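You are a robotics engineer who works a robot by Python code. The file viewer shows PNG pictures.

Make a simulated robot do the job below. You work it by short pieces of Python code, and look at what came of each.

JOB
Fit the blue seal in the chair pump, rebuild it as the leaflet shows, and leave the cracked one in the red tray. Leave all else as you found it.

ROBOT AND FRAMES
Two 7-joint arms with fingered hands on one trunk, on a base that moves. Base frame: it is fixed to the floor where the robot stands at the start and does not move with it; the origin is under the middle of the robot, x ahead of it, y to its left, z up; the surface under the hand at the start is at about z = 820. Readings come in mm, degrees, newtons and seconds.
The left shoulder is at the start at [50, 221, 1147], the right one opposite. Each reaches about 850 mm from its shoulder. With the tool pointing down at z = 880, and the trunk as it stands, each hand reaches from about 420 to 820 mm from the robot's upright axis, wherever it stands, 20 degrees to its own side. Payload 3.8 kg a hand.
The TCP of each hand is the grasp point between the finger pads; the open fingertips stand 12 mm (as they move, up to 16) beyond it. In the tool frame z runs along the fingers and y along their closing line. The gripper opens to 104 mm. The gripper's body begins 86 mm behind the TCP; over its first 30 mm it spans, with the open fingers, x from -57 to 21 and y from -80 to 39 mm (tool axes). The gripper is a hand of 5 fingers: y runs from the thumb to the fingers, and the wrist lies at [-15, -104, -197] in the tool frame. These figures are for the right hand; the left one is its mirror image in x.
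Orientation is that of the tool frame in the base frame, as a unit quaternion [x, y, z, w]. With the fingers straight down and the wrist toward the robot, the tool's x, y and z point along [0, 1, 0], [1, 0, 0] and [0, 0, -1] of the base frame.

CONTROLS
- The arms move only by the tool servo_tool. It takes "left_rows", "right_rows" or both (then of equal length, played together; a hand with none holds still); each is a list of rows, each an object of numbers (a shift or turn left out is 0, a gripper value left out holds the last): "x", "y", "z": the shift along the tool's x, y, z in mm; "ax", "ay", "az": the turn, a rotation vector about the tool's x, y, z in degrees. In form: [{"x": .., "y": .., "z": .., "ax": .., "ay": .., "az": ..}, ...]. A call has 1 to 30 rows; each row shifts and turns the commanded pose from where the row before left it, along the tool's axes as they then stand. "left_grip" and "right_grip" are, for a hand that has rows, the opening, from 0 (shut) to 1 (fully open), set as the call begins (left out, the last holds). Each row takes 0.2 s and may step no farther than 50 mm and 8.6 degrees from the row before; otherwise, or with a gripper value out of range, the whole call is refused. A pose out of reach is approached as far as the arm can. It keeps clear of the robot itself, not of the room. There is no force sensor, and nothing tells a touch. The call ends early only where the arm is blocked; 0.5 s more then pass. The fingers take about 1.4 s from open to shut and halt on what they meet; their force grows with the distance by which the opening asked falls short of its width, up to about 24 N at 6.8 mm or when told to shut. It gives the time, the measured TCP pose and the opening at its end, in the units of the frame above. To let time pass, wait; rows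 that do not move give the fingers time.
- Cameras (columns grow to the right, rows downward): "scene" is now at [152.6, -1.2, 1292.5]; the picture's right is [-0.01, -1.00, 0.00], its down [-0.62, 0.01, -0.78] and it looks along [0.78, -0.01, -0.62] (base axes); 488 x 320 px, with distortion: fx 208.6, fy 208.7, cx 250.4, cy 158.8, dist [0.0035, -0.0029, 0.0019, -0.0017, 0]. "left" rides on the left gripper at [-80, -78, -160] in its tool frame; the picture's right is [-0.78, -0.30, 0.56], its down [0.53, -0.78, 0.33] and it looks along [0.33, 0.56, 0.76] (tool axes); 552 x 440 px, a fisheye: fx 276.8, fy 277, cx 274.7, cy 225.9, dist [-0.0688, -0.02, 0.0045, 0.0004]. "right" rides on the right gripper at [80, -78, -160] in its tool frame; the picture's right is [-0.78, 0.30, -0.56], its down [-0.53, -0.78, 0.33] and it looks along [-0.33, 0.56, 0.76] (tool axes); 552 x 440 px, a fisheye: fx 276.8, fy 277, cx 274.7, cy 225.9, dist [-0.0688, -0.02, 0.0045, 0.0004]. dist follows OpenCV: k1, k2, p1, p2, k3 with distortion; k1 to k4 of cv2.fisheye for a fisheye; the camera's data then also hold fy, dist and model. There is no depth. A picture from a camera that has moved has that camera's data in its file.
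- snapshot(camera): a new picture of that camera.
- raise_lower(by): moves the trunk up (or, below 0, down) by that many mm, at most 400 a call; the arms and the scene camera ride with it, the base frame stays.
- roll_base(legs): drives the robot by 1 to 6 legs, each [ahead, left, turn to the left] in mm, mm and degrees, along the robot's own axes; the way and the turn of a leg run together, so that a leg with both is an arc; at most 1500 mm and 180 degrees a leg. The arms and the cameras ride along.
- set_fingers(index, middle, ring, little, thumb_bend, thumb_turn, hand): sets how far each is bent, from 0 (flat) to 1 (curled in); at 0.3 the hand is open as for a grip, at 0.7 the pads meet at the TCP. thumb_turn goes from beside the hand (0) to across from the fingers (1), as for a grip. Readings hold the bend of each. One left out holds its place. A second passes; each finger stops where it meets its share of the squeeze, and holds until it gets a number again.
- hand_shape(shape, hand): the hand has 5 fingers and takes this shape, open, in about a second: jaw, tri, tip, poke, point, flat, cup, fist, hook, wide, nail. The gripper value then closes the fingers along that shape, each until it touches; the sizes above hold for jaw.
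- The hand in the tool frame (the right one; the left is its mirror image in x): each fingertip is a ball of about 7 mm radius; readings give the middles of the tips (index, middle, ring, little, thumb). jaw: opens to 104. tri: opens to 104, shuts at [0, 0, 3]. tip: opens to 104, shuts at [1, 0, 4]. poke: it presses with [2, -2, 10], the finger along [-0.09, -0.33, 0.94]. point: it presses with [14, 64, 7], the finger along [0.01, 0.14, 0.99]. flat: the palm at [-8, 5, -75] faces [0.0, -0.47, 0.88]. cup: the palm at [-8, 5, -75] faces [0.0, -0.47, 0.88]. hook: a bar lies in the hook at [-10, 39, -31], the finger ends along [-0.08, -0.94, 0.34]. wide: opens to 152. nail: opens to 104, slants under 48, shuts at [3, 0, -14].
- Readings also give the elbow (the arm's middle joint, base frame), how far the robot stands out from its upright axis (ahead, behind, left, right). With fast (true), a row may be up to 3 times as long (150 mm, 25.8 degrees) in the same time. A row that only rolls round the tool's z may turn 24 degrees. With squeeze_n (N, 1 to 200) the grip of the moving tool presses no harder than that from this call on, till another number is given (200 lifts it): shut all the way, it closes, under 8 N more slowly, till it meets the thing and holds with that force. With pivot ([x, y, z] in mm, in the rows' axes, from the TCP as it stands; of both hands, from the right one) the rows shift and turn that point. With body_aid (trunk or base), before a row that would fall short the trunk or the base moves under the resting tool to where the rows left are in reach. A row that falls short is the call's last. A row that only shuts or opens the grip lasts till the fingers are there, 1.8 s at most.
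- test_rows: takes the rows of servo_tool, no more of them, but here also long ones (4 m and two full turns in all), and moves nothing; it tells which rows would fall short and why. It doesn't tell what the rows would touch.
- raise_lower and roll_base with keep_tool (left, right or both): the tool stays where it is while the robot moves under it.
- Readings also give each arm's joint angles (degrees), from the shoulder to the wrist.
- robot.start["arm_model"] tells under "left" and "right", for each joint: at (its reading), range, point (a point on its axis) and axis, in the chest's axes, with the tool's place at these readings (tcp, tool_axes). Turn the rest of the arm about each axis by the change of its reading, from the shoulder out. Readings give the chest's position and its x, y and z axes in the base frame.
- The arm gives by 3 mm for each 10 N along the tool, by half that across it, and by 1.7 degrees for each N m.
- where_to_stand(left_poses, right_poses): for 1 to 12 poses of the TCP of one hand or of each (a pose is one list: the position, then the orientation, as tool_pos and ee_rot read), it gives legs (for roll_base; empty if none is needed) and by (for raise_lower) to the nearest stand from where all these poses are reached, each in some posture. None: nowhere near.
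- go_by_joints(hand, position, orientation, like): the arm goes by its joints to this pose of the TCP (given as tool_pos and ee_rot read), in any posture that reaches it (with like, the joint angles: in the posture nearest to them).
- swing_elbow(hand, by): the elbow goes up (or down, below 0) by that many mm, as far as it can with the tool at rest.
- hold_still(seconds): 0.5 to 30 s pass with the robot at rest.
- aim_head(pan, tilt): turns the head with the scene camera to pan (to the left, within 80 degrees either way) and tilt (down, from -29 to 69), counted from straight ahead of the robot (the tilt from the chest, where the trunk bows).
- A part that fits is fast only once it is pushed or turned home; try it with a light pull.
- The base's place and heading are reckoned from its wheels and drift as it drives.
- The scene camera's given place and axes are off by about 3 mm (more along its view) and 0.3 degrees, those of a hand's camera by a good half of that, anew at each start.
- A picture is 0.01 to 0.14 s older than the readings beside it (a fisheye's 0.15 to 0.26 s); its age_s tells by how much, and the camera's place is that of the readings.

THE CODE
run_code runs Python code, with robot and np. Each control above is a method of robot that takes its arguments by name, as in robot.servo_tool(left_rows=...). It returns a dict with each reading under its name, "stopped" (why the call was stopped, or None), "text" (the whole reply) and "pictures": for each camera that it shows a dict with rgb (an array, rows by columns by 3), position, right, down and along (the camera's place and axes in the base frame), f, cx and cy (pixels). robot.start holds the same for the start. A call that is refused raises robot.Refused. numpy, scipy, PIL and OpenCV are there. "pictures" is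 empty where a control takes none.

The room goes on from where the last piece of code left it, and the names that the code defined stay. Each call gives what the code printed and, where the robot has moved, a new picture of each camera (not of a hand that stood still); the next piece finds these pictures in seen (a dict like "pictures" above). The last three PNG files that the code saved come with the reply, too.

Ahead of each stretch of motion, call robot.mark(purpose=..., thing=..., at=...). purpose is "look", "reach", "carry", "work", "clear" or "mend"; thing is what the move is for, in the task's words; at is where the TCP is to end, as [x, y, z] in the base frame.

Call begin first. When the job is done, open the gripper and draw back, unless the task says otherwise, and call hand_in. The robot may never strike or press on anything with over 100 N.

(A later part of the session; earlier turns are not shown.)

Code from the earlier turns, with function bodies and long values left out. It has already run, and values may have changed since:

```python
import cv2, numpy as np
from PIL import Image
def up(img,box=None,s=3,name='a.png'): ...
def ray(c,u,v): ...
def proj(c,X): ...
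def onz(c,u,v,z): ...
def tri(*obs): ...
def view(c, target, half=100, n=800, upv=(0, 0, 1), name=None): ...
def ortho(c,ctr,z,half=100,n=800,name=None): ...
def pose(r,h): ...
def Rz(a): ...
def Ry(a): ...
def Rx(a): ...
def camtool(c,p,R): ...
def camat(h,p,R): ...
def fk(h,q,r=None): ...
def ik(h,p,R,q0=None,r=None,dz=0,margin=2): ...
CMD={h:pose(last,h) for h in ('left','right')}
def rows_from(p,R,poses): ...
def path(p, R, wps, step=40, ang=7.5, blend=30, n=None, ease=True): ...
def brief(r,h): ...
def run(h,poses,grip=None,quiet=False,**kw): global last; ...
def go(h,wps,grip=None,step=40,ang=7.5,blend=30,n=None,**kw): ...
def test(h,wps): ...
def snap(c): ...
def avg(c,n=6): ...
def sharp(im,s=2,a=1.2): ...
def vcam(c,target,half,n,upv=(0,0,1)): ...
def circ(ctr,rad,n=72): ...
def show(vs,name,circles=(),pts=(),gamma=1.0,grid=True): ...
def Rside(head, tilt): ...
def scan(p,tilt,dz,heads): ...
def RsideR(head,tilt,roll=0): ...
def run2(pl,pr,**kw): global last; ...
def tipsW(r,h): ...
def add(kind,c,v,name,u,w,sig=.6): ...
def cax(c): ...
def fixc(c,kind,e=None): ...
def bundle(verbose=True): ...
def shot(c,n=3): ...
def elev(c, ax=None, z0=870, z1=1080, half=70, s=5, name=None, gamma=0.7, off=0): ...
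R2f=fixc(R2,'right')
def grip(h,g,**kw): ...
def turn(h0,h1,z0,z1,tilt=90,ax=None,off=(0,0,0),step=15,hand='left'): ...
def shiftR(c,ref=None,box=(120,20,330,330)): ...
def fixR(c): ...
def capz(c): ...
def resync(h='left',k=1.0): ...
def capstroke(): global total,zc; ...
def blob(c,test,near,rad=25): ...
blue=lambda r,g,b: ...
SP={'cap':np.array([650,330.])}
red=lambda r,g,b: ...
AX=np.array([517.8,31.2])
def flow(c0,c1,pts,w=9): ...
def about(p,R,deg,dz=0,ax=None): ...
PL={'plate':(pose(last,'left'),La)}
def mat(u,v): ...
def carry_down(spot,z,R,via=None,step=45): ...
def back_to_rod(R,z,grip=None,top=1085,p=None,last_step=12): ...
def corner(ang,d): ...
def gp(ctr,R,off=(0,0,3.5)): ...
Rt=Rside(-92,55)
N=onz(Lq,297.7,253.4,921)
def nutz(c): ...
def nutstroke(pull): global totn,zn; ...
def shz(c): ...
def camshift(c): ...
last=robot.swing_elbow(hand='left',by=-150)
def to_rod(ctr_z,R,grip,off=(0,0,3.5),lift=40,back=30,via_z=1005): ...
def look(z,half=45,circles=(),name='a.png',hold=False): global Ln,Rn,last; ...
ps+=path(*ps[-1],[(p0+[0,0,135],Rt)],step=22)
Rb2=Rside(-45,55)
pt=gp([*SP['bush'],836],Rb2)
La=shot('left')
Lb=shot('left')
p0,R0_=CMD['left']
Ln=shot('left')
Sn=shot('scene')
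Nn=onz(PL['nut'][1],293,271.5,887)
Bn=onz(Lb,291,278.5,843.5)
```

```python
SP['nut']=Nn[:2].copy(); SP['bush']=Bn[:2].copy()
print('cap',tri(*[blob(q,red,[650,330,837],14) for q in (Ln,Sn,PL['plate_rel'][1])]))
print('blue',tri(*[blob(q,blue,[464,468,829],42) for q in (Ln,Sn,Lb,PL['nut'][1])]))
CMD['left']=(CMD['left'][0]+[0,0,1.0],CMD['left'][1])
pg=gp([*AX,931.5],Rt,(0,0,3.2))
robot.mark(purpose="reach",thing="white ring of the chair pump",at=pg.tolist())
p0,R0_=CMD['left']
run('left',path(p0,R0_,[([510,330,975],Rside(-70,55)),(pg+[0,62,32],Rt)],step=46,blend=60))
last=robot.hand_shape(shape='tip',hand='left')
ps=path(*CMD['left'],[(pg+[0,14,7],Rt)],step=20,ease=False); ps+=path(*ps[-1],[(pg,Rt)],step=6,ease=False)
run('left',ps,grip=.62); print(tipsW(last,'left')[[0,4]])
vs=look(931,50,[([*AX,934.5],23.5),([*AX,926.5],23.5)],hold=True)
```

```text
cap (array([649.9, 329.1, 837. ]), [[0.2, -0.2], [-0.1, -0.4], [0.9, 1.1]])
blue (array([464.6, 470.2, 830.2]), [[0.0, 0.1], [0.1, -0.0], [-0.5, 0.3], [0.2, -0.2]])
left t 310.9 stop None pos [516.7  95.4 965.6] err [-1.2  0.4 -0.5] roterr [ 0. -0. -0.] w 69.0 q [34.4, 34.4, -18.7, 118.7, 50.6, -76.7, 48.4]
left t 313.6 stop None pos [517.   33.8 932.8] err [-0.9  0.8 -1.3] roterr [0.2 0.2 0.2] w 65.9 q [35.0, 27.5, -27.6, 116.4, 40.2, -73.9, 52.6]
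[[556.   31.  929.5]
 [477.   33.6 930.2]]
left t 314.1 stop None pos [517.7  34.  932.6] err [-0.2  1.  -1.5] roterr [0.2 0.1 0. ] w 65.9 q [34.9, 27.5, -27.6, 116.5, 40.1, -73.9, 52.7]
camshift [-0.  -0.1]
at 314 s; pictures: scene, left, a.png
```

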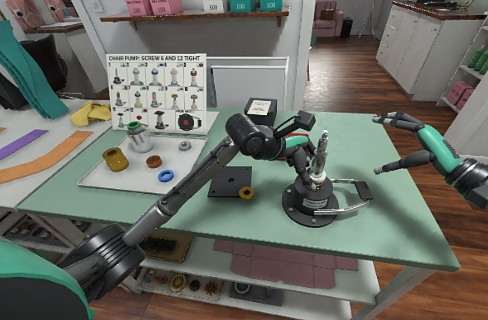

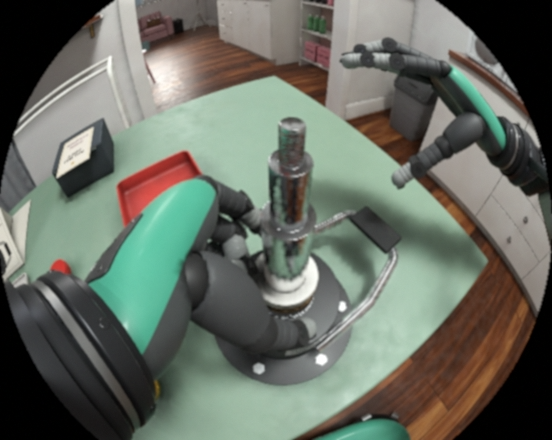

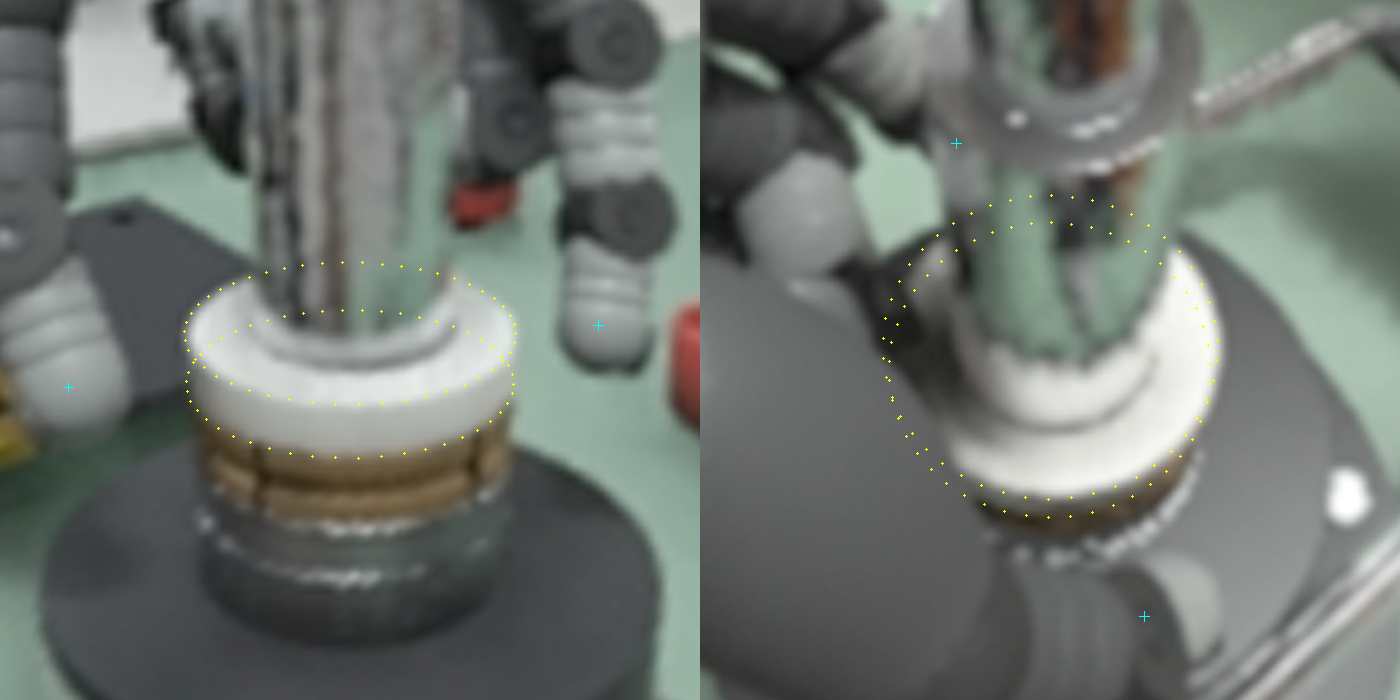

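```python
run('left',[(pg+[0,-.8,1.0],Rt)],quiet=True); grip('left',0,squeeze_n=11)
robot.mark(purpose="carry",thing="white ring of the chair pump",at=[650,329,853])
p0=CMD['left'][0]
go('left',[(p0+[0,0,14],Rt)],n=4); print(last['left_fingertips'])
vs=look(938,50)
```

```text
left t 316.6 stop None pos [516.7  33.  933.3] err [-1.2  0.8 -1.8] roterr [0.2 0.1 0. ] w 39.1 q [35.1, 27.4, -27.7, 116.5, 40.0, -74.1, 52.8]
 tips [[0.5, 27.4, 3.7], [8.8, -3.0, -51.6], [25.4, -6.6, -60.1], [35.8, -8.2, -65.3], [0.3, -27.5, 3.3]] [0.54, 0.96, 0.98, 0.99, 0.55, 1.0]
 tipsW [[544.0, 30.3, 929.9], [515.1, 69.8, 970.6], [489.2, 32.3, 930.5]]
left t 317.8 stop None pos [518.2  32.8 947.5] err [ 0.3  0.6 -1.6] roterr [0.2 0.1 0. ] w 38.6 q [36.9, 27.0, -27.3, 116.8, 40.8, -76.1, 53.4]
[[0.6, 26.3, 3.6], [9.3, -1.7, -59.4], [24.8, -5.1, -64.8], [38.0, -4.5, -70.9], [0.3, -27.5, 3.3]]
camshift [0. 0.]
at 318 s; pictures: scene, left, a.png
```

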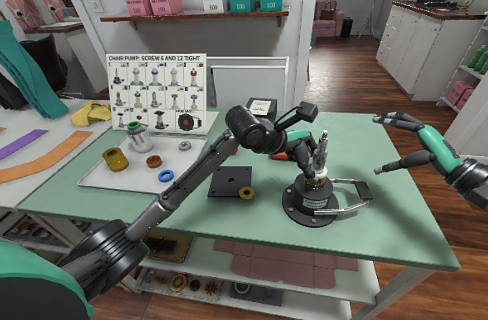

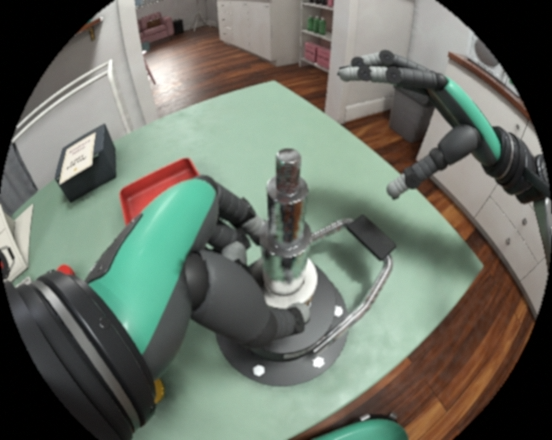

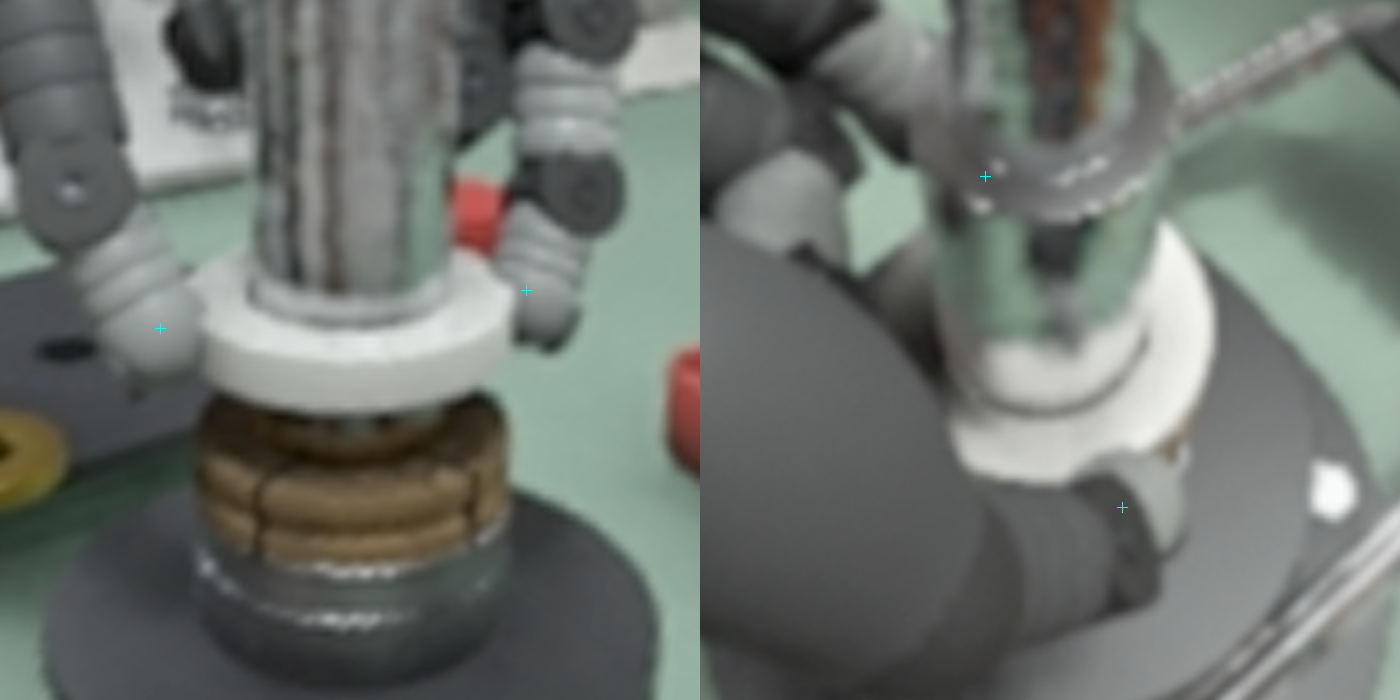

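```python
ps=path(*CMD['left'],[(p0+[0,0,80],Rt)],step=11,ease=False); ps+=path(*ps[-1],[(p0+[0,0,141],Rt)],step=22)
run('left',ps); print(last['left_fingertips'])
vs=look(1065,45)
```

```text
left t 320.1 stop None pos [ 516.2   31.6 1075.7] err [-1.7 -0.6 -0.4] roterr [0.2 0.1 0. ] w 38.3 q [54.8, 22.7, -24.1, 115.9, 48.0, -93.0, 58.5]
[[0.6, 26.3, 3.6], [9.3, -1.7, -59.4], [24.8, -5.1, -64.8], [38.0, -4.5, -70.9], [0.3, -27.5, 3.3]]
camshift [-0.1 -0.1]
at 320 s; pictures: scene, left, a.png
```

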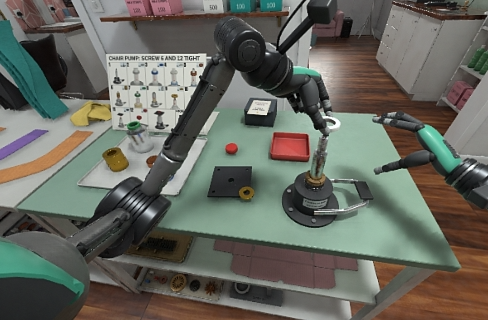

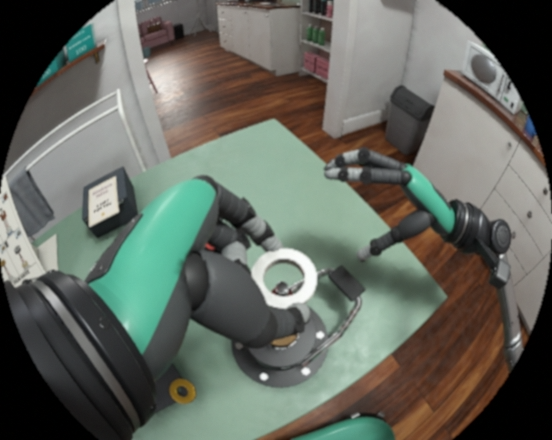

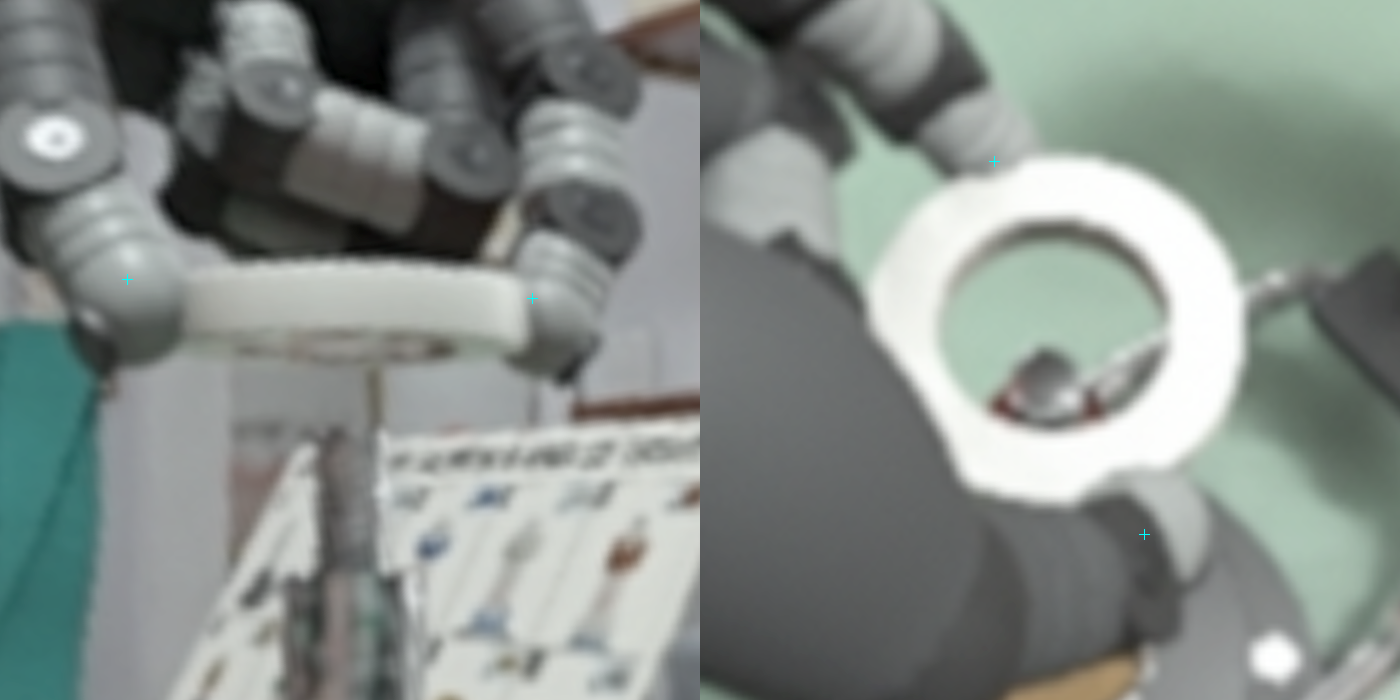

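```python
W,e=tri((vs[0],354,283),(vs[1],355,328)); offW=CMD['left'][1].inv().apply(W-pose(last,'left')[0]); print(W,e,offW)
SP['cap']=np.array([650,329.3])
Rw=Rside(-65,55); pt=gp([*SP['cap'],853],Rw,(-1,0,2.3))
p0,R0_=CMD['left']
ps=path(p0,R0_,[([545,140,1075],Rside(-83,55)),(pt+[0,0,75],Rw),(pt+[0,0,14],Rw)],step=45,blend=60)
ps+=path(*ps[-1],[(pt+[0,0,5],Rw)],step=5,ease=False)
run('left',ps); print(last['left_fingertips'])
Ln=shot('left'); Sn=shot('scene'); Rn=fixR(shot('right'))
Wn=pose(last,'left')[0]+Rw.apply(offW); print(Wn)
C=np.array([*SP['cap'],844.5])
show([vcam(Ln,C,45,500),vcam(Sn,C,60,500),vcam(Rn,C,60,500)],'a.png',circles=[(C,20.5),(Wn,23.5)])
```

```text
[ 517.6   30.6 1073.3] [[-4.6, 2.1], [-0.0, -5.2]] [0.6 1.4 2.6]
left t 323.0 stop None pos [646.6 332.6 856.9] err [-2.5  1.4 -2.4] roterr [-0.   0.1  0.1] w 38.1 q [32.7, 34.2, -4.6, 82.7, 45.6, -58.4, 35.2]
[[0.6, 26.3, 3.6], [9.3, -1.7, -59.4], [24.9, -3.7, -64.5], [38.0, -4.5, -70.9], [1.2, -28.2, 2.8]]
[648.3 332.3 854.5]
at 323 s; pictures: scene, left, a.png
```

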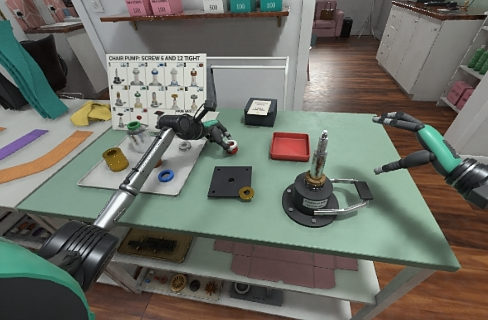

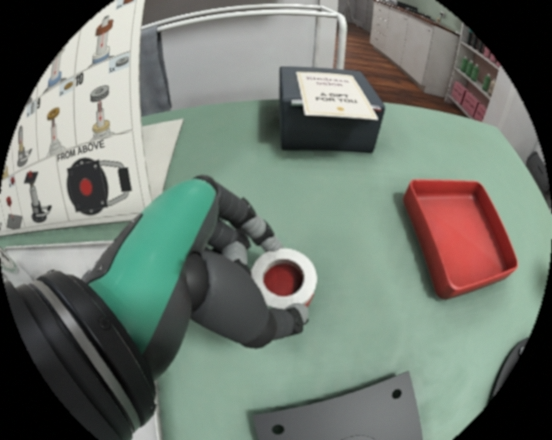

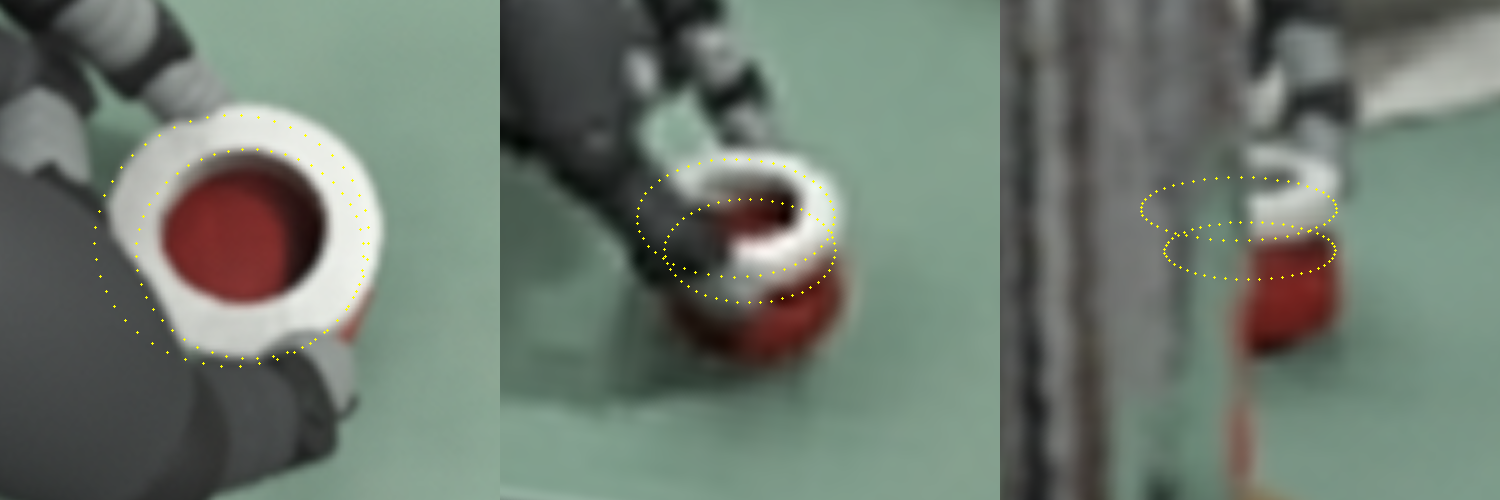

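```python
v1,v2=vcam(Ln,C,45,500),vcam(Sn,C,60,500)
W,e=tri((v1,243,228),(v2,244,208)); print(W,e)
d=np.clip(np.r_[SP['cap'],852.8]-W,[-2,-2,-5],[2,2,-2]); print(d)
go('left',[(CMD['left'][0]+d,Rw)],n=2)
robot.mark(purpose="clear",thing="white ring of the chair pump",at=(pt+[-15,25,60]).tolist())
grip('left',.62)
Lb=shot('left'); PL['white']=(CMD['left'],Lb)
show([vcam(Lb,C,45,500)],'b.png',circles=[(C+[0,0,8],23.5)])
robot.mark(purpose="reach",thing="cracked seal",at=gp([*AX,922],Rt).tolist())
pg=to_rod(922.5,Rt,.62,off=(0,0,3.2),lift=35,back=20,via_z=940)
vs=look(922,50,[([*AX,926.5],23),([*AX,916.5],23)],hold=True); print(tipsW(last,'left')[[0,4]])
```

```text
[648.5 330.2 857.5] [[0.9, -0.8], [-0.8, 0.3]]
[ 1.5 -0.9 -4.7]
left t 323.9 stop None pos [649.3 330.5 852.3] err [-1.3  0.1 -2.3] roterr [-0.   0.1  0.1] w 38.1 q [32.9, 33.8, -4.9, 81.8, 45.4, -57.8, 34.8]
left t 325.6 stop None pos [649.4 330.5 852.5] err [-1.2  0.1 -2.1] roterr [-0.   0.1  0.1] w 65.2 q [32.9, 33.8, -5.0, 81.9, 45.4, -57.8, 34.8]
 tips [[0.7, 38.8, 4.7], [9.2, -3.3, -46.3], [25.2, -6.6, -56.0], [35.9, -9.2, -63.3], [-0.1, -40.5, 3.4]] [0.45, 0.93, 0.95, 0.97, 0.44, 1.0]
 tipsW [[685.4, 345.0, 848.2], [632.0, 360.0, 885.2], [613.6, 311.5, 849.8]]
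left t 328.6 stop None pos [516.9  34.5 922.6] err [-1.   1.5 -2.5] roterr [0.2 0.1 0.3] w 65.2 q [32.2, 24.5, -25.6, 116.1, 37.7, -74.5, 50.0]
left t 329.1 stop None pos [516.9  34.7 922.6] err [-1.   1.7 -2.5] roterr [0.2 0.1 0.3] w 65.2 q [32.2, 24.6, -25.6, 116.1, 37.7, -74.5, 50.0]
camshift [ 0. -0.]
[[555.6  31.4 918.3]
 [476.4  33.9 919.9]]
at 329 s; pictures: scene, left, b.png, a.png
```

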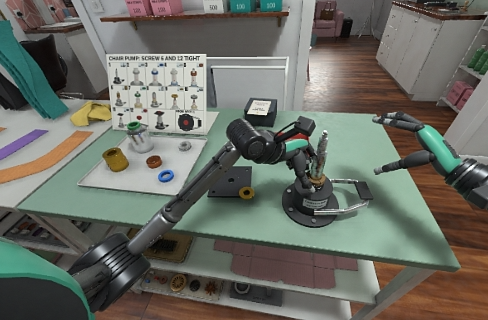

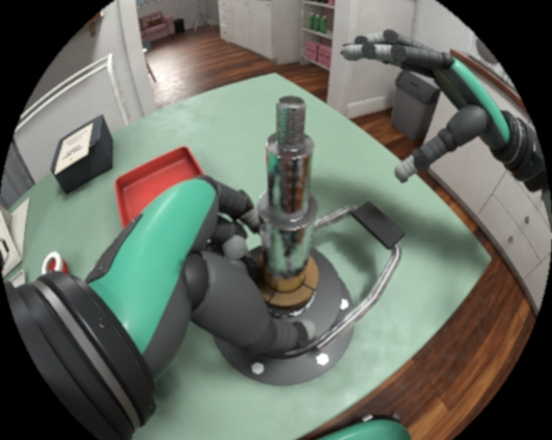

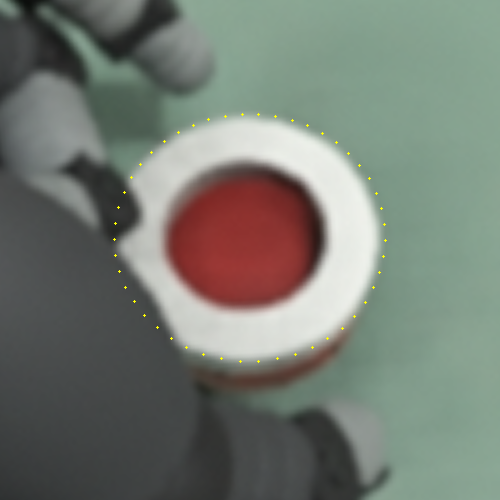

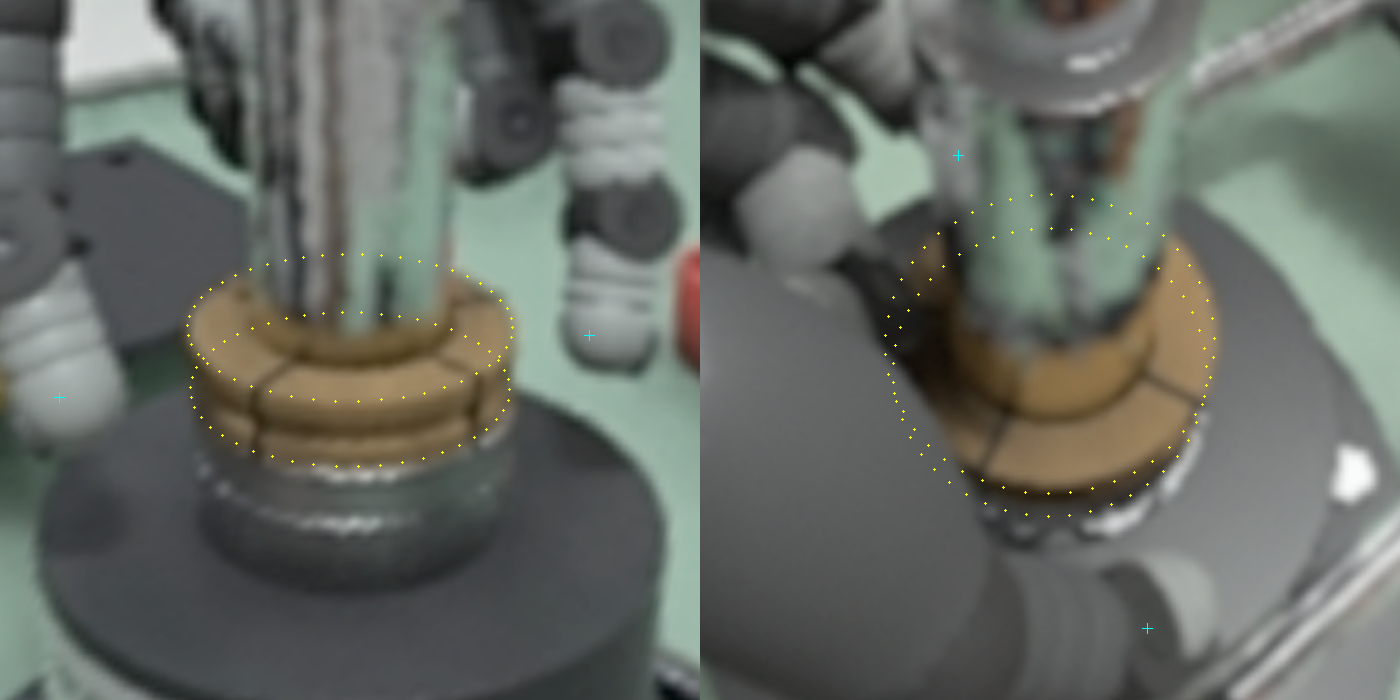

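```python
CMD['left']=(CMD['left'][0]+[-.9,1.0,-2.2],CMD['left'][1])
run('left',[(pg+[0,0,.3],Rt)],quiet=True); grip('left',0,squeeze_n=12)
robot.mark(purpose="carry",thing="cracked seal",at=[722,135,840])
p0=CMD['left'][0]
go('left',[(p0+[0,0,14],Rt)],n=4); print(last['left_fingertips'])
vs=look(928,50)
```

```text
left t 331.5 stop None pos [519.1  32.1 925.3] err [ 1.2 -0.9 -0.1] roterr [0.2 0.1 0.3] w 39.4 q [32.7, 24.4, -25.6, 115.9, 37.8, -74.8, 50.1]
 tips [[-0.1, 24.8, 4.2], [8.9, -4.2, -53.4], [25.2, -6.7, -60.3], [36.2, -7.3, -67.1], [0.0, -29.8, 2.8]] [0.56, 0.97, 0.99, 1.0, 0.55, 1.0]
 tipsW [[543.8, 28.9, 921.9], [516.1, 70.0, 964.1], [489.3, 31.4, 923.0]]
left t 332.8 stop None pos [518.8  34.  941.4] err [0.9 1.  2. ] roterr [0.2 0.1 0.3] w 38.3 q [34.4, 24.1, -25.2, 116.5, 38.5, -76.9, 50.8]
[[0.9, 25.0, 4.5], [8.7, -2.8, -57.8], [24.8, -4.6, -65.2], [35.6, -5.6, -69.3], [0.0, -29.8, 2.8]]
camshift [-0.  -0.1]
at 333 s; pictures: scene, left, a.png
```

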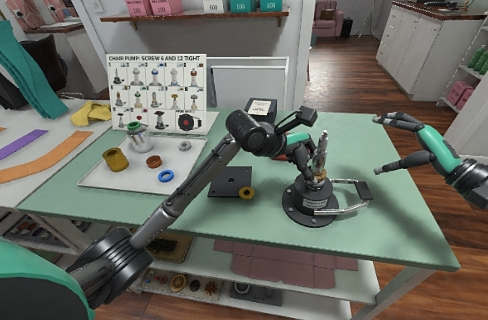

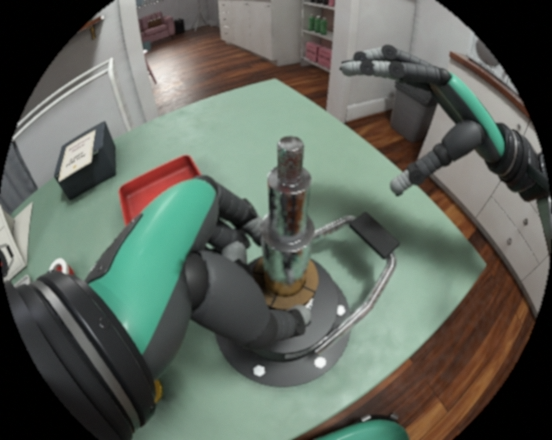

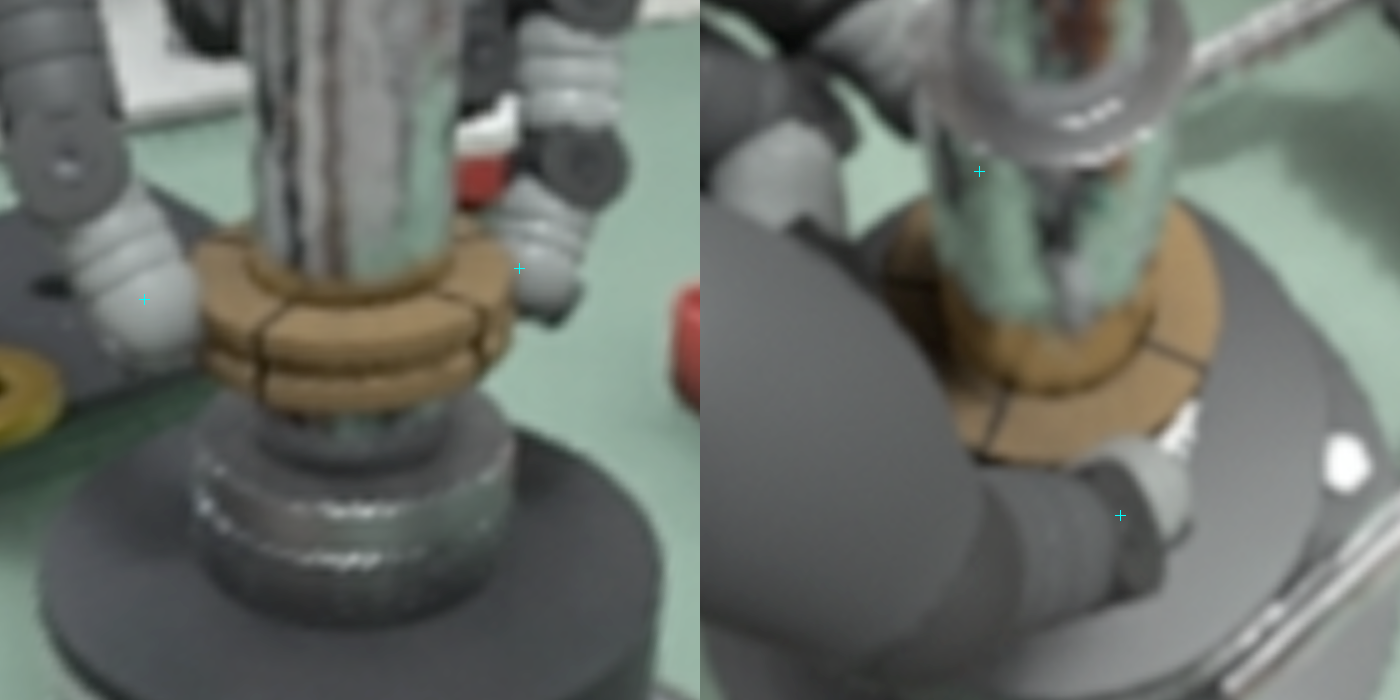

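```python
ps=path(*CMD['left'],[(p0+[0,0,88],Rt)],step=12,ease=False); ps+=path(*ps[-1],[(p0+[0,0,152],Rt)],step=22)
run('left',ps); print(last['left_fingertips'])
Lq=PL['white'][1]
TC=[tri((Lq,*u),(R2f,*v)) for u,v in (((409,182),(187,284.5)),((481,182),(238.5,304)),((515,266),(197,325.5)),((445,292),(142,298)))]
for t in TC: print(t)
TRc=np.mean([t[0] for t in TC],0); print(TRc)
Sn=shot('scene')
ims=[ortho(q,TRc,TRc[2],110,450) for q in (Lq,R2f,Sn)]
Image.fromarray(np.hstack(ims)).save('b.png')
vs=look(1065,45)
```

```text
left t 335.4 stop None pos [ 519.2   33.  1079.1] err [ 1.3 -0.   1.7] roterr [0.2 0.1 0.3] w 38.0 q [54.3, 19.5, -22.2, 115.4, 45.6, -95.4, 56.7]
[[0.9, 25.0, 4.5], [8.7, -2.8, -57.8], [24.8, -4.6, -65.2], [35.6, -5.6, -69.3], [0.0, -29.8, 2.8]]
(array([776.3, 210.4, 842.8]), [[0.8, -3.1], [-1.1, 1.3]])
(array([800. ,  91.2, 845.5]), [[0.3, -1.2], [-0.5, 0.8]])
(array([682.7,  70.9, 844.1]), [[0.9, -3.1], [-1.7, 1.6]])
(array([656.1, 190.7, 842.1]), [[1.8, -5.5], [-2.2, 1.4]])
[728.8 140.8 843.6]
camshift [-0.1  0. ]
at 335 s; pictures: scene, left, b.png, a.png
```

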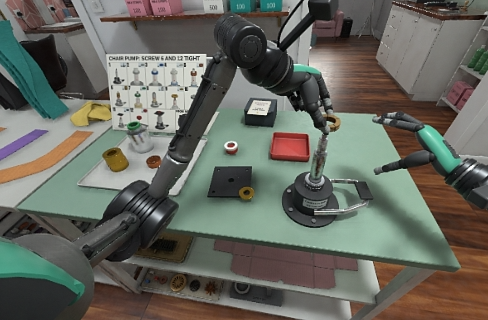

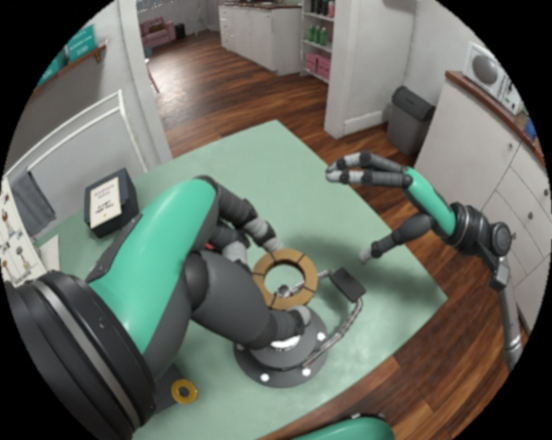

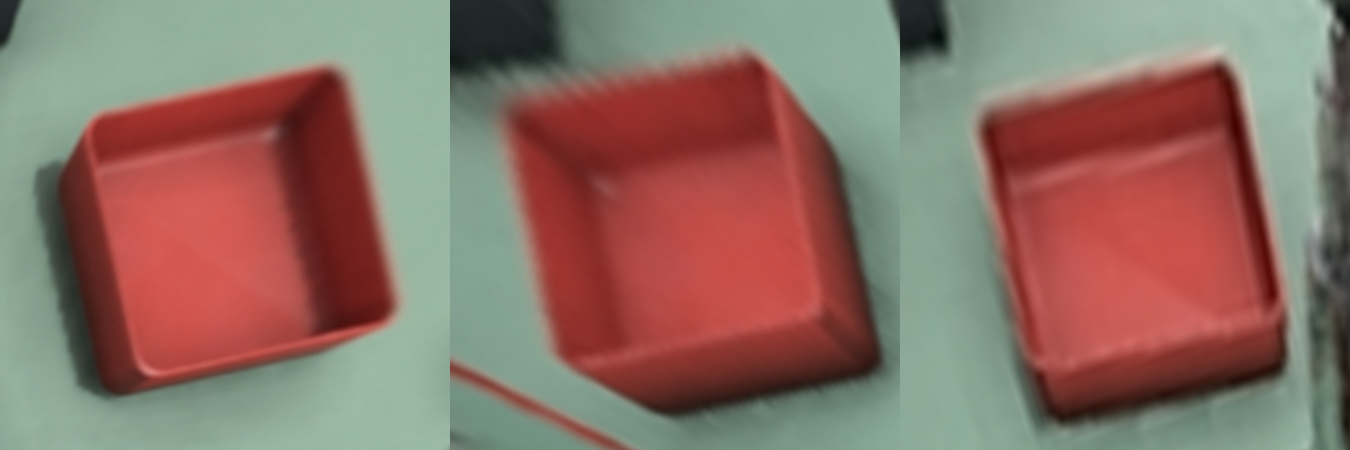

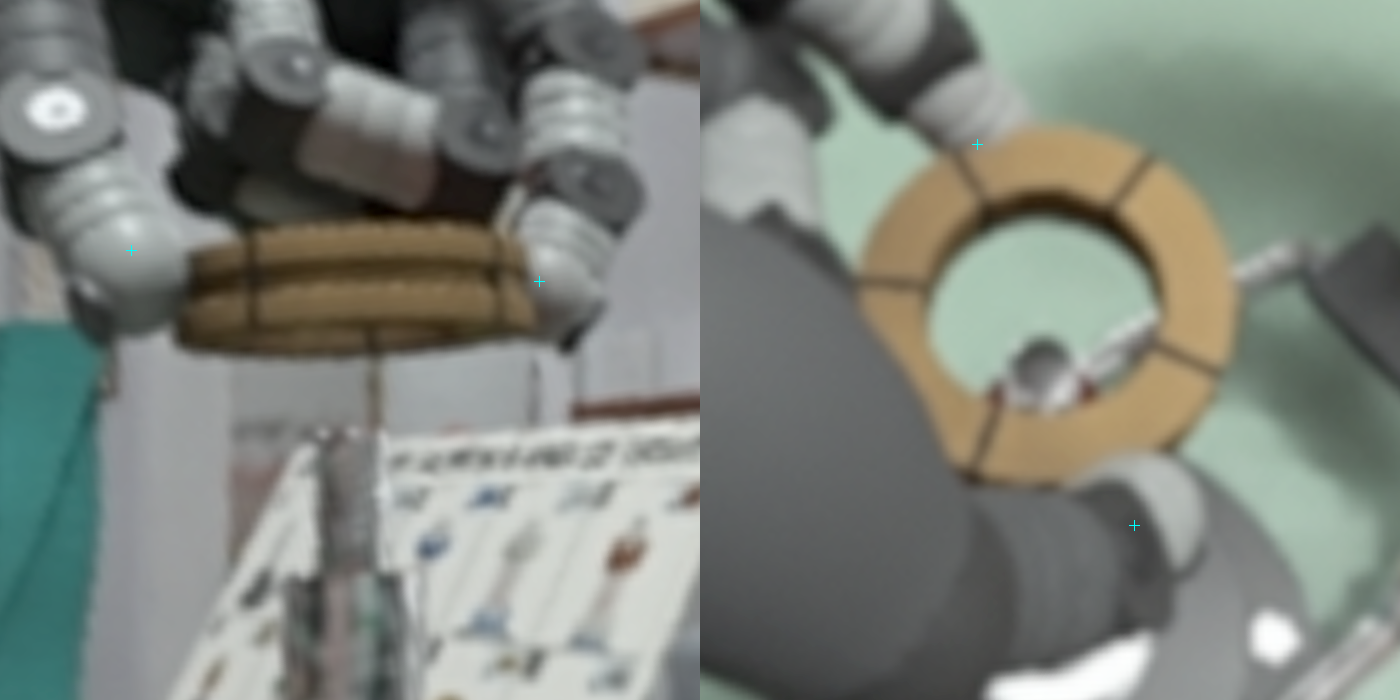

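```python
CMD['left']=(CMD['left'][0]+[.7,0,.9],CMD['left'][1])
Rtr=Rside(-78,58); ctr=np.array([726,140.])+20*np.array([np.cos(np.radians(-78)),np.sin(np.radians(-78))])
pt=gp([*ctr,833],Rtr,(0,0,3.2)); print(pt)
robot.mark(purpose="carry",thing="cracked seal",at=pt.tolist())
p0,R0_=CMD['left']
ps=path(p0,R0_,[([660,110,1078],Rside(-83,56)),(pt+[0,0,100],Rtr),(pt+[0,0,14],Rtr)],step=45,blend=60)
ps+=path(*ps[-1],[(pt,Rtr)],step=6,ease=False)
run('left',ps); print(last['left_fingertips'])
La=shot('left')
robot.mark(purpose="clear",thing="cracked seal",at=(pt+[0,0,70]).tolist())
grip('left',.58)
Lb=shot('left')
up(np.hstack([La['rgb'][200:360,215:375],Lb['rgb'][200:360,215:375]]),None,4,'a.png')
```

```text
[729.8 122.1 835.7]
left t 338.6 stop None pos [728.1 121.9 836.1] err [-1.7 -0.2  0.4] roterr [ 0.1 -0.1  0.4] w 36.8 q [55.0, 12.6, -24.3, 56.8, 35.7, -51.7, 33.1]
[[0.2, 23.7, 4.1], [8.7, -2.8, -57.8], [24.8, -4.8, -65.0], [37.2, -4.6, -69.5], [0.0, -29.1, 2.6]]
left t 341.3 stop None pos [728.1 122.3 835.8] err [-1.7  0.2  0.1] roterr [ 0.1 -0.   0.3] w 63.5 q [55.0, 12.6, -24.3, 56.7, 35.7, -51.8, 33.1]
 tips [[-0.4, 36.9, 4.1], [8.8, -3.9, -47.8], [25.6, -7.3, -55.4], [35.9, -6.7, -61.9], [-0.6, -40.3, 3.0]] [0.46, 0.93, 0.95, 0.96, 0.44, 1.0]
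 tipsW [[764.7, 127.7, 832.6], [717.3, 153.4, 871.7], [689.2, 111.7, 833.5]]
at 341 s; pictures: scene, left, a.png
```

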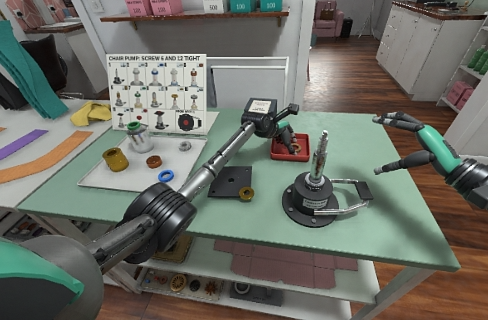

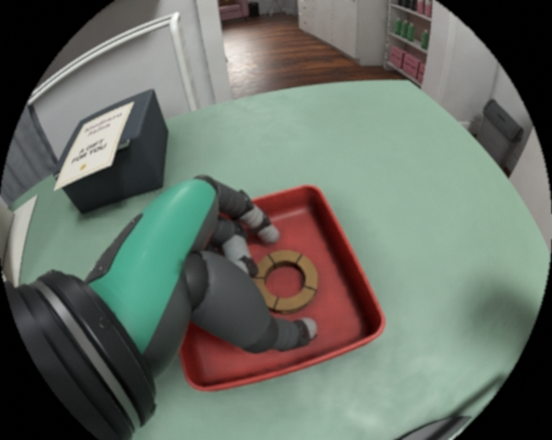

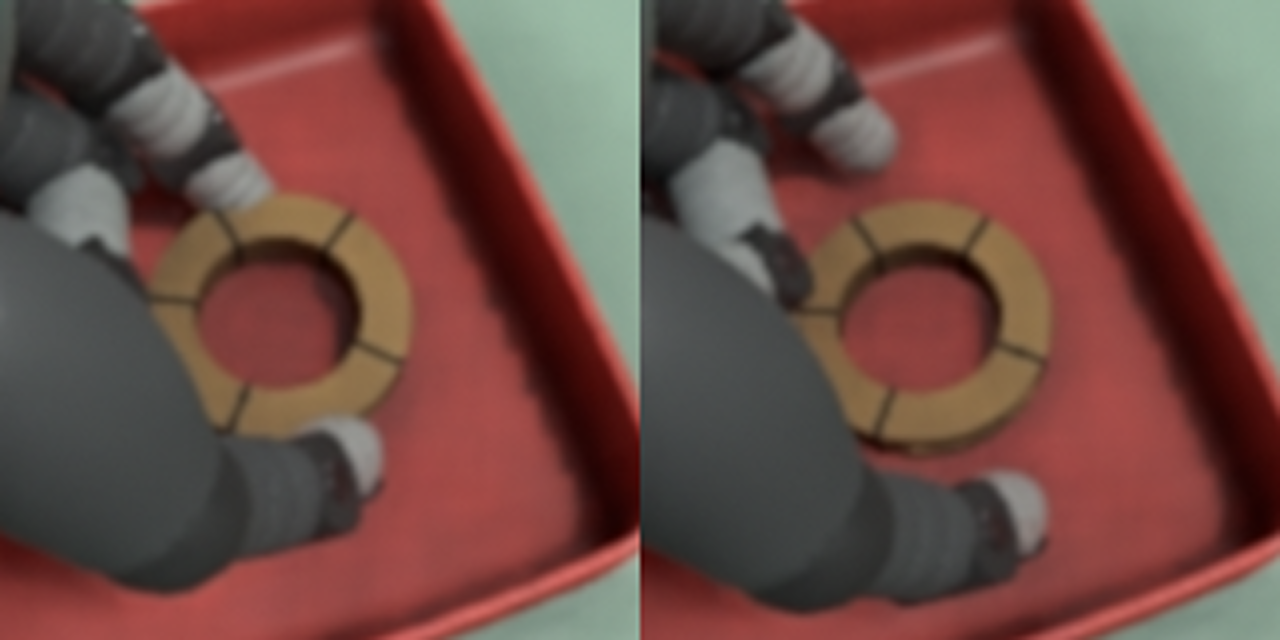

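```python
SP['blue']=np.array([464.6,470.0]); Rbl=Rside(-50,55); pg=gp([*SP['blue'],831.5],Rbl,(0,0,3.3))
robot.mark(purpose="reach",thing="blue seal",at=pg.tolist())
p0,R0_=CMD['left']
ps=path(p0,R0_,[(p0+[-5,10,80],R0_),(pg+[20,-25,85],Rbl),(pg+[0,0,30],Rbl)],step=46,blend=45)
ps+=path(*ps[-1],[(pg+[0,0,12],Rbl)],step=9,ease=False)
run('left',ps,grip=.62)
last=robot.hold_still(seconds=.5); brief(last,'left')
Ln=shot('left'); Sn=shot('scene'); Rn=fixR(shot('right'))
B=np.array([*SP['blue'],834.])
vs=[vcam(Ln,B,45,500),vcam(Sn,B,60,500),vcam(Rn,B,60,500)]
show(vs,'a.png',circles=[(B,23),(B,14.5)],pts=list(tipsW(last,'left')[[0,4]])); print(tipsW(last,'left')[[0,4]])
```

```text
left t 344.6 stop None pos [461.7 470.7 845.3] err [-1.7 -0.7 -0.9] roterr [-0.2 -0.2  0.1] w 66.2 q [-12.5, 35.7, 33.8, 110.2, 52.0, -57.6, 37.3]
left t 345.1 stop None pos [462.  470.5 845.6] err [-1.4 -0.9 -0.6] roterr [-0.1 -0.2  0.1] w 66.2 q [-12.4, 35.7, 33.8, 110.3, 51.9, -57.6, 37.4]
[[494.  493.9 842.5]
 [432.3 443.9 843.3]]
at 345 s; pictures: scene, left, a.png
```

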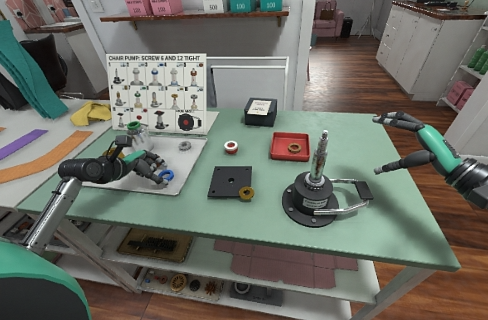

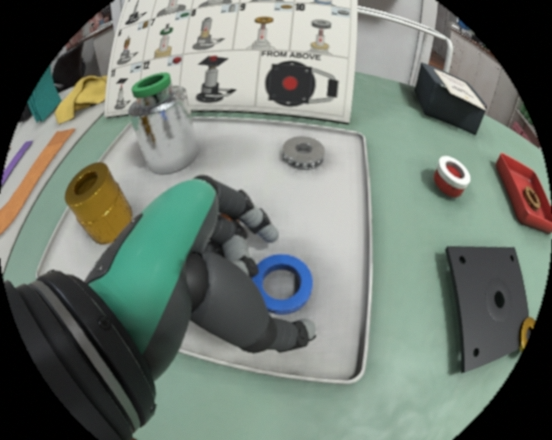

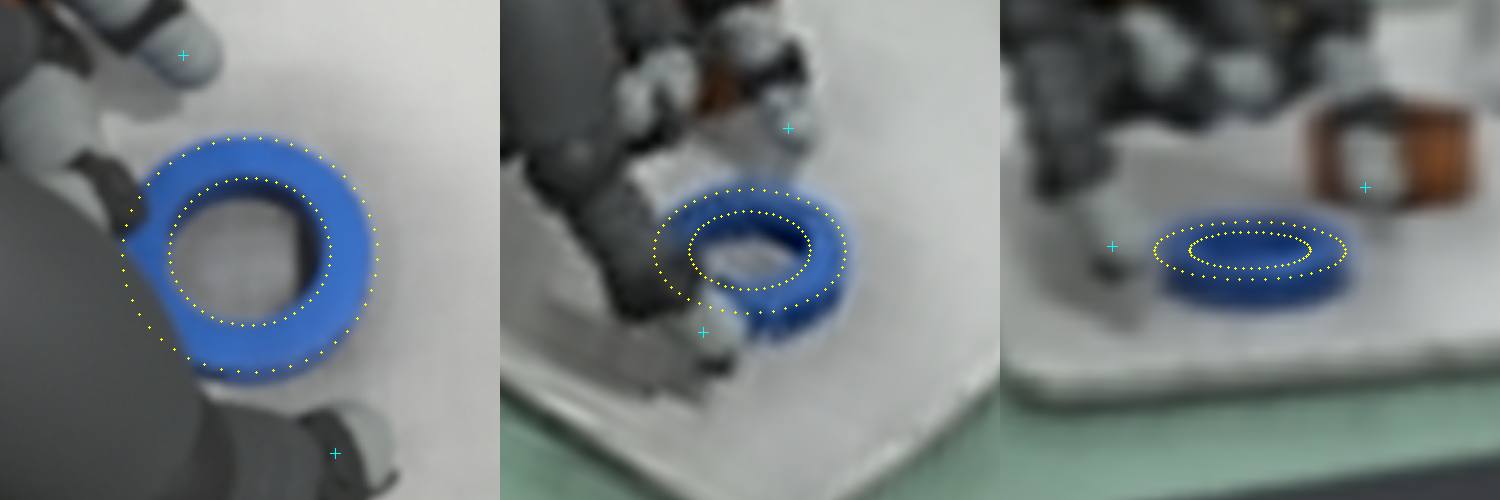

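```python
go('left',[(pg+[.8,1.3,.2],Rbl)],n=3)
grip('left',0,squeeze_n=12)
robot.mark(purpose="carry",thing="blue seal",at=gp([*AX,922],Rt).tolist())
go('left',[(CMD['left'][0]+[0,0,22],Rbl)],step=8); print(last['left_fingertips'])
Ln=shot('left'); Rn=fixR(shot('right')); B2=B+[0,0,22]
show([vcam(Ln,B2,45,600),vcam(Rn,B2,50,600)],'a.png',circles=[(B2,23)],pts=list(tipsW(last,'left')[[0,4]]))
```

```text
left t 346.0 stop None pos [462.7 471.9 836.2] err [-1.5 -0.8  1.8] roterr [-0.2 -0.2  0.1] w 66.2 q [-12.5, 35.2, 33.2, 108.7, 52.2, -56.2, 36.0]
left t 346.7 stop None pos [462.7 471.7 836.2] err [-1.5 -1.   1.8] roterr [-0.2 -0.2  0.1] w 59.3 q [-12.5, 35.3, 33.2, 108.8, 52.2, -56.3, 36.1]
 tips [[-0.2, 33.4, 4.3], [8.8, -3.9, -47.8], [25.6, -7.3, -55.4], [35.9, -6.7, -61.9], [-1.1, -40.5, 3.2]] [0.5, 0.93, 0.95, 0.96, 0.44, 1.0]
 tipsW [[490.0, 491.2, 832.8], [437.3, 495.8, 870.1], [433.5, 443.5, 834.2]]
left t 348.0 stop None pos [461.5 471.4 857.4] err [-2.7 -1.3  1. ] roterr [-0.1 -0.2  0.1] w 22.6 q [-12.2, 36.5, 34.8, 110.8, 52.5, -59.0, 37.8]
[[-1.3, 14.4, 4.3], [8.8, -3.9, -47.8], [25.6, -7.3, -55.4], [35.9, -6.7, -61.9], [0.0, -26.0, 3.3]]
at 348 s; pictures: scene, left, a.png
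```

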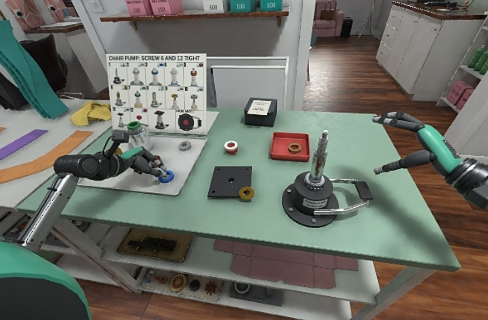

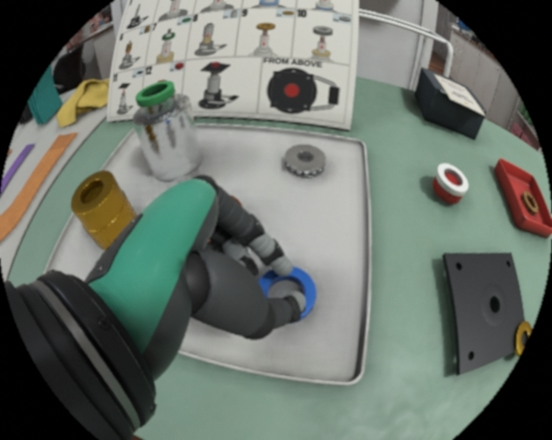

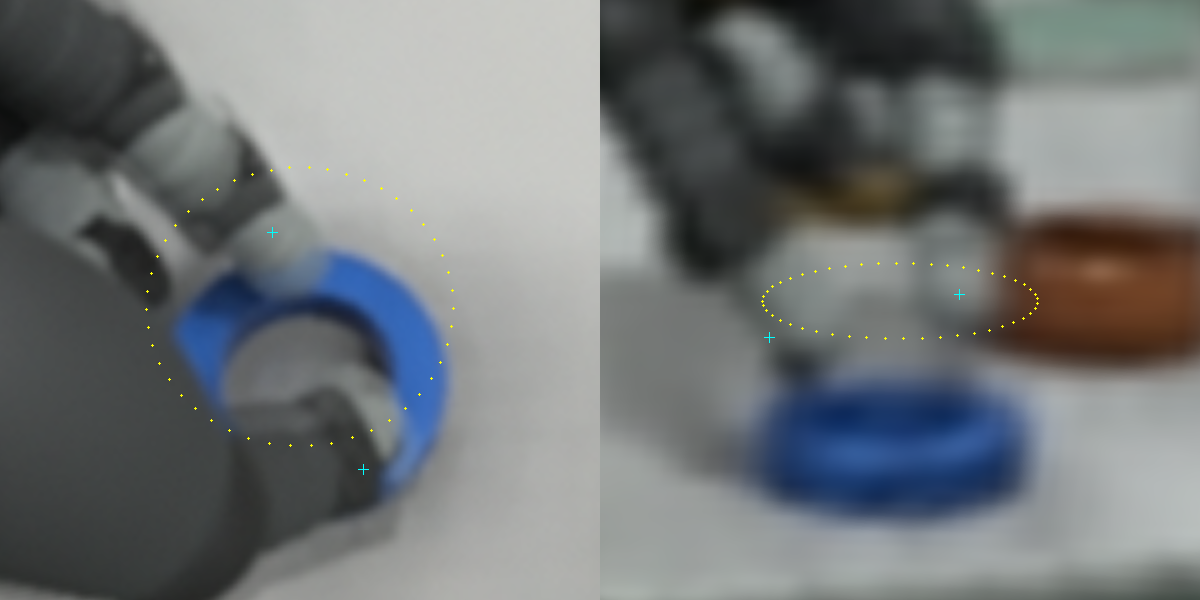

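```python
robot.mark(purpose="mend",thing="blue seal",at=pg.tolist())
run('left',[CMD['left']],grip=.5,quiet=True)
pb=pg+[1.6,1.8,0]
go('left',[(pb+[0,0,4.5],Rbl)],n=3)
last=robot.hold_still(seconds=.5); brief(last,'left'); print(last['left_fingertips'],tipsW(last,'left')[[0,4]])
Ln=shot('left'); Rn=fixR(shot('right',6))
show([vcam(Ln,B,45,700),vcam(Rn,B,45,700)],'a.png',circles=[(B,23)],pts=list(tipsW(last,'left')[[0,4]]))
```

```text
left t 350.7 stop None pos [462.2 472.8 839. ] err [-2.8 -0.4  0.3] roterr [-0.1 -0.2  0.1] w 50.6 q [-12.3, 35.4, 33.5, 108.9, 52.2, -56.7, 36.1]
left t 351.2 stop None pos [462.4 472.9 838.8] err [-2.6 -0.3  0.1] roterr [-0.1 -0.2  0.1] w 50.8 q [-12.3, 35.4, 33.5, 108.9, 52.2, -56.7, 36.1]
[[-0.3, 32.8, 4.8], [8.8, -3.9, -47.8], [25.6, -7.3, -55.4], [35.9, -6.7, -61.9], [0.0, -33.9, 2.8]] [[489.4 491.7 835.1]
 [437.5 449.8 836.5]]
at 351 s; pictures: scene, left, a.png
```

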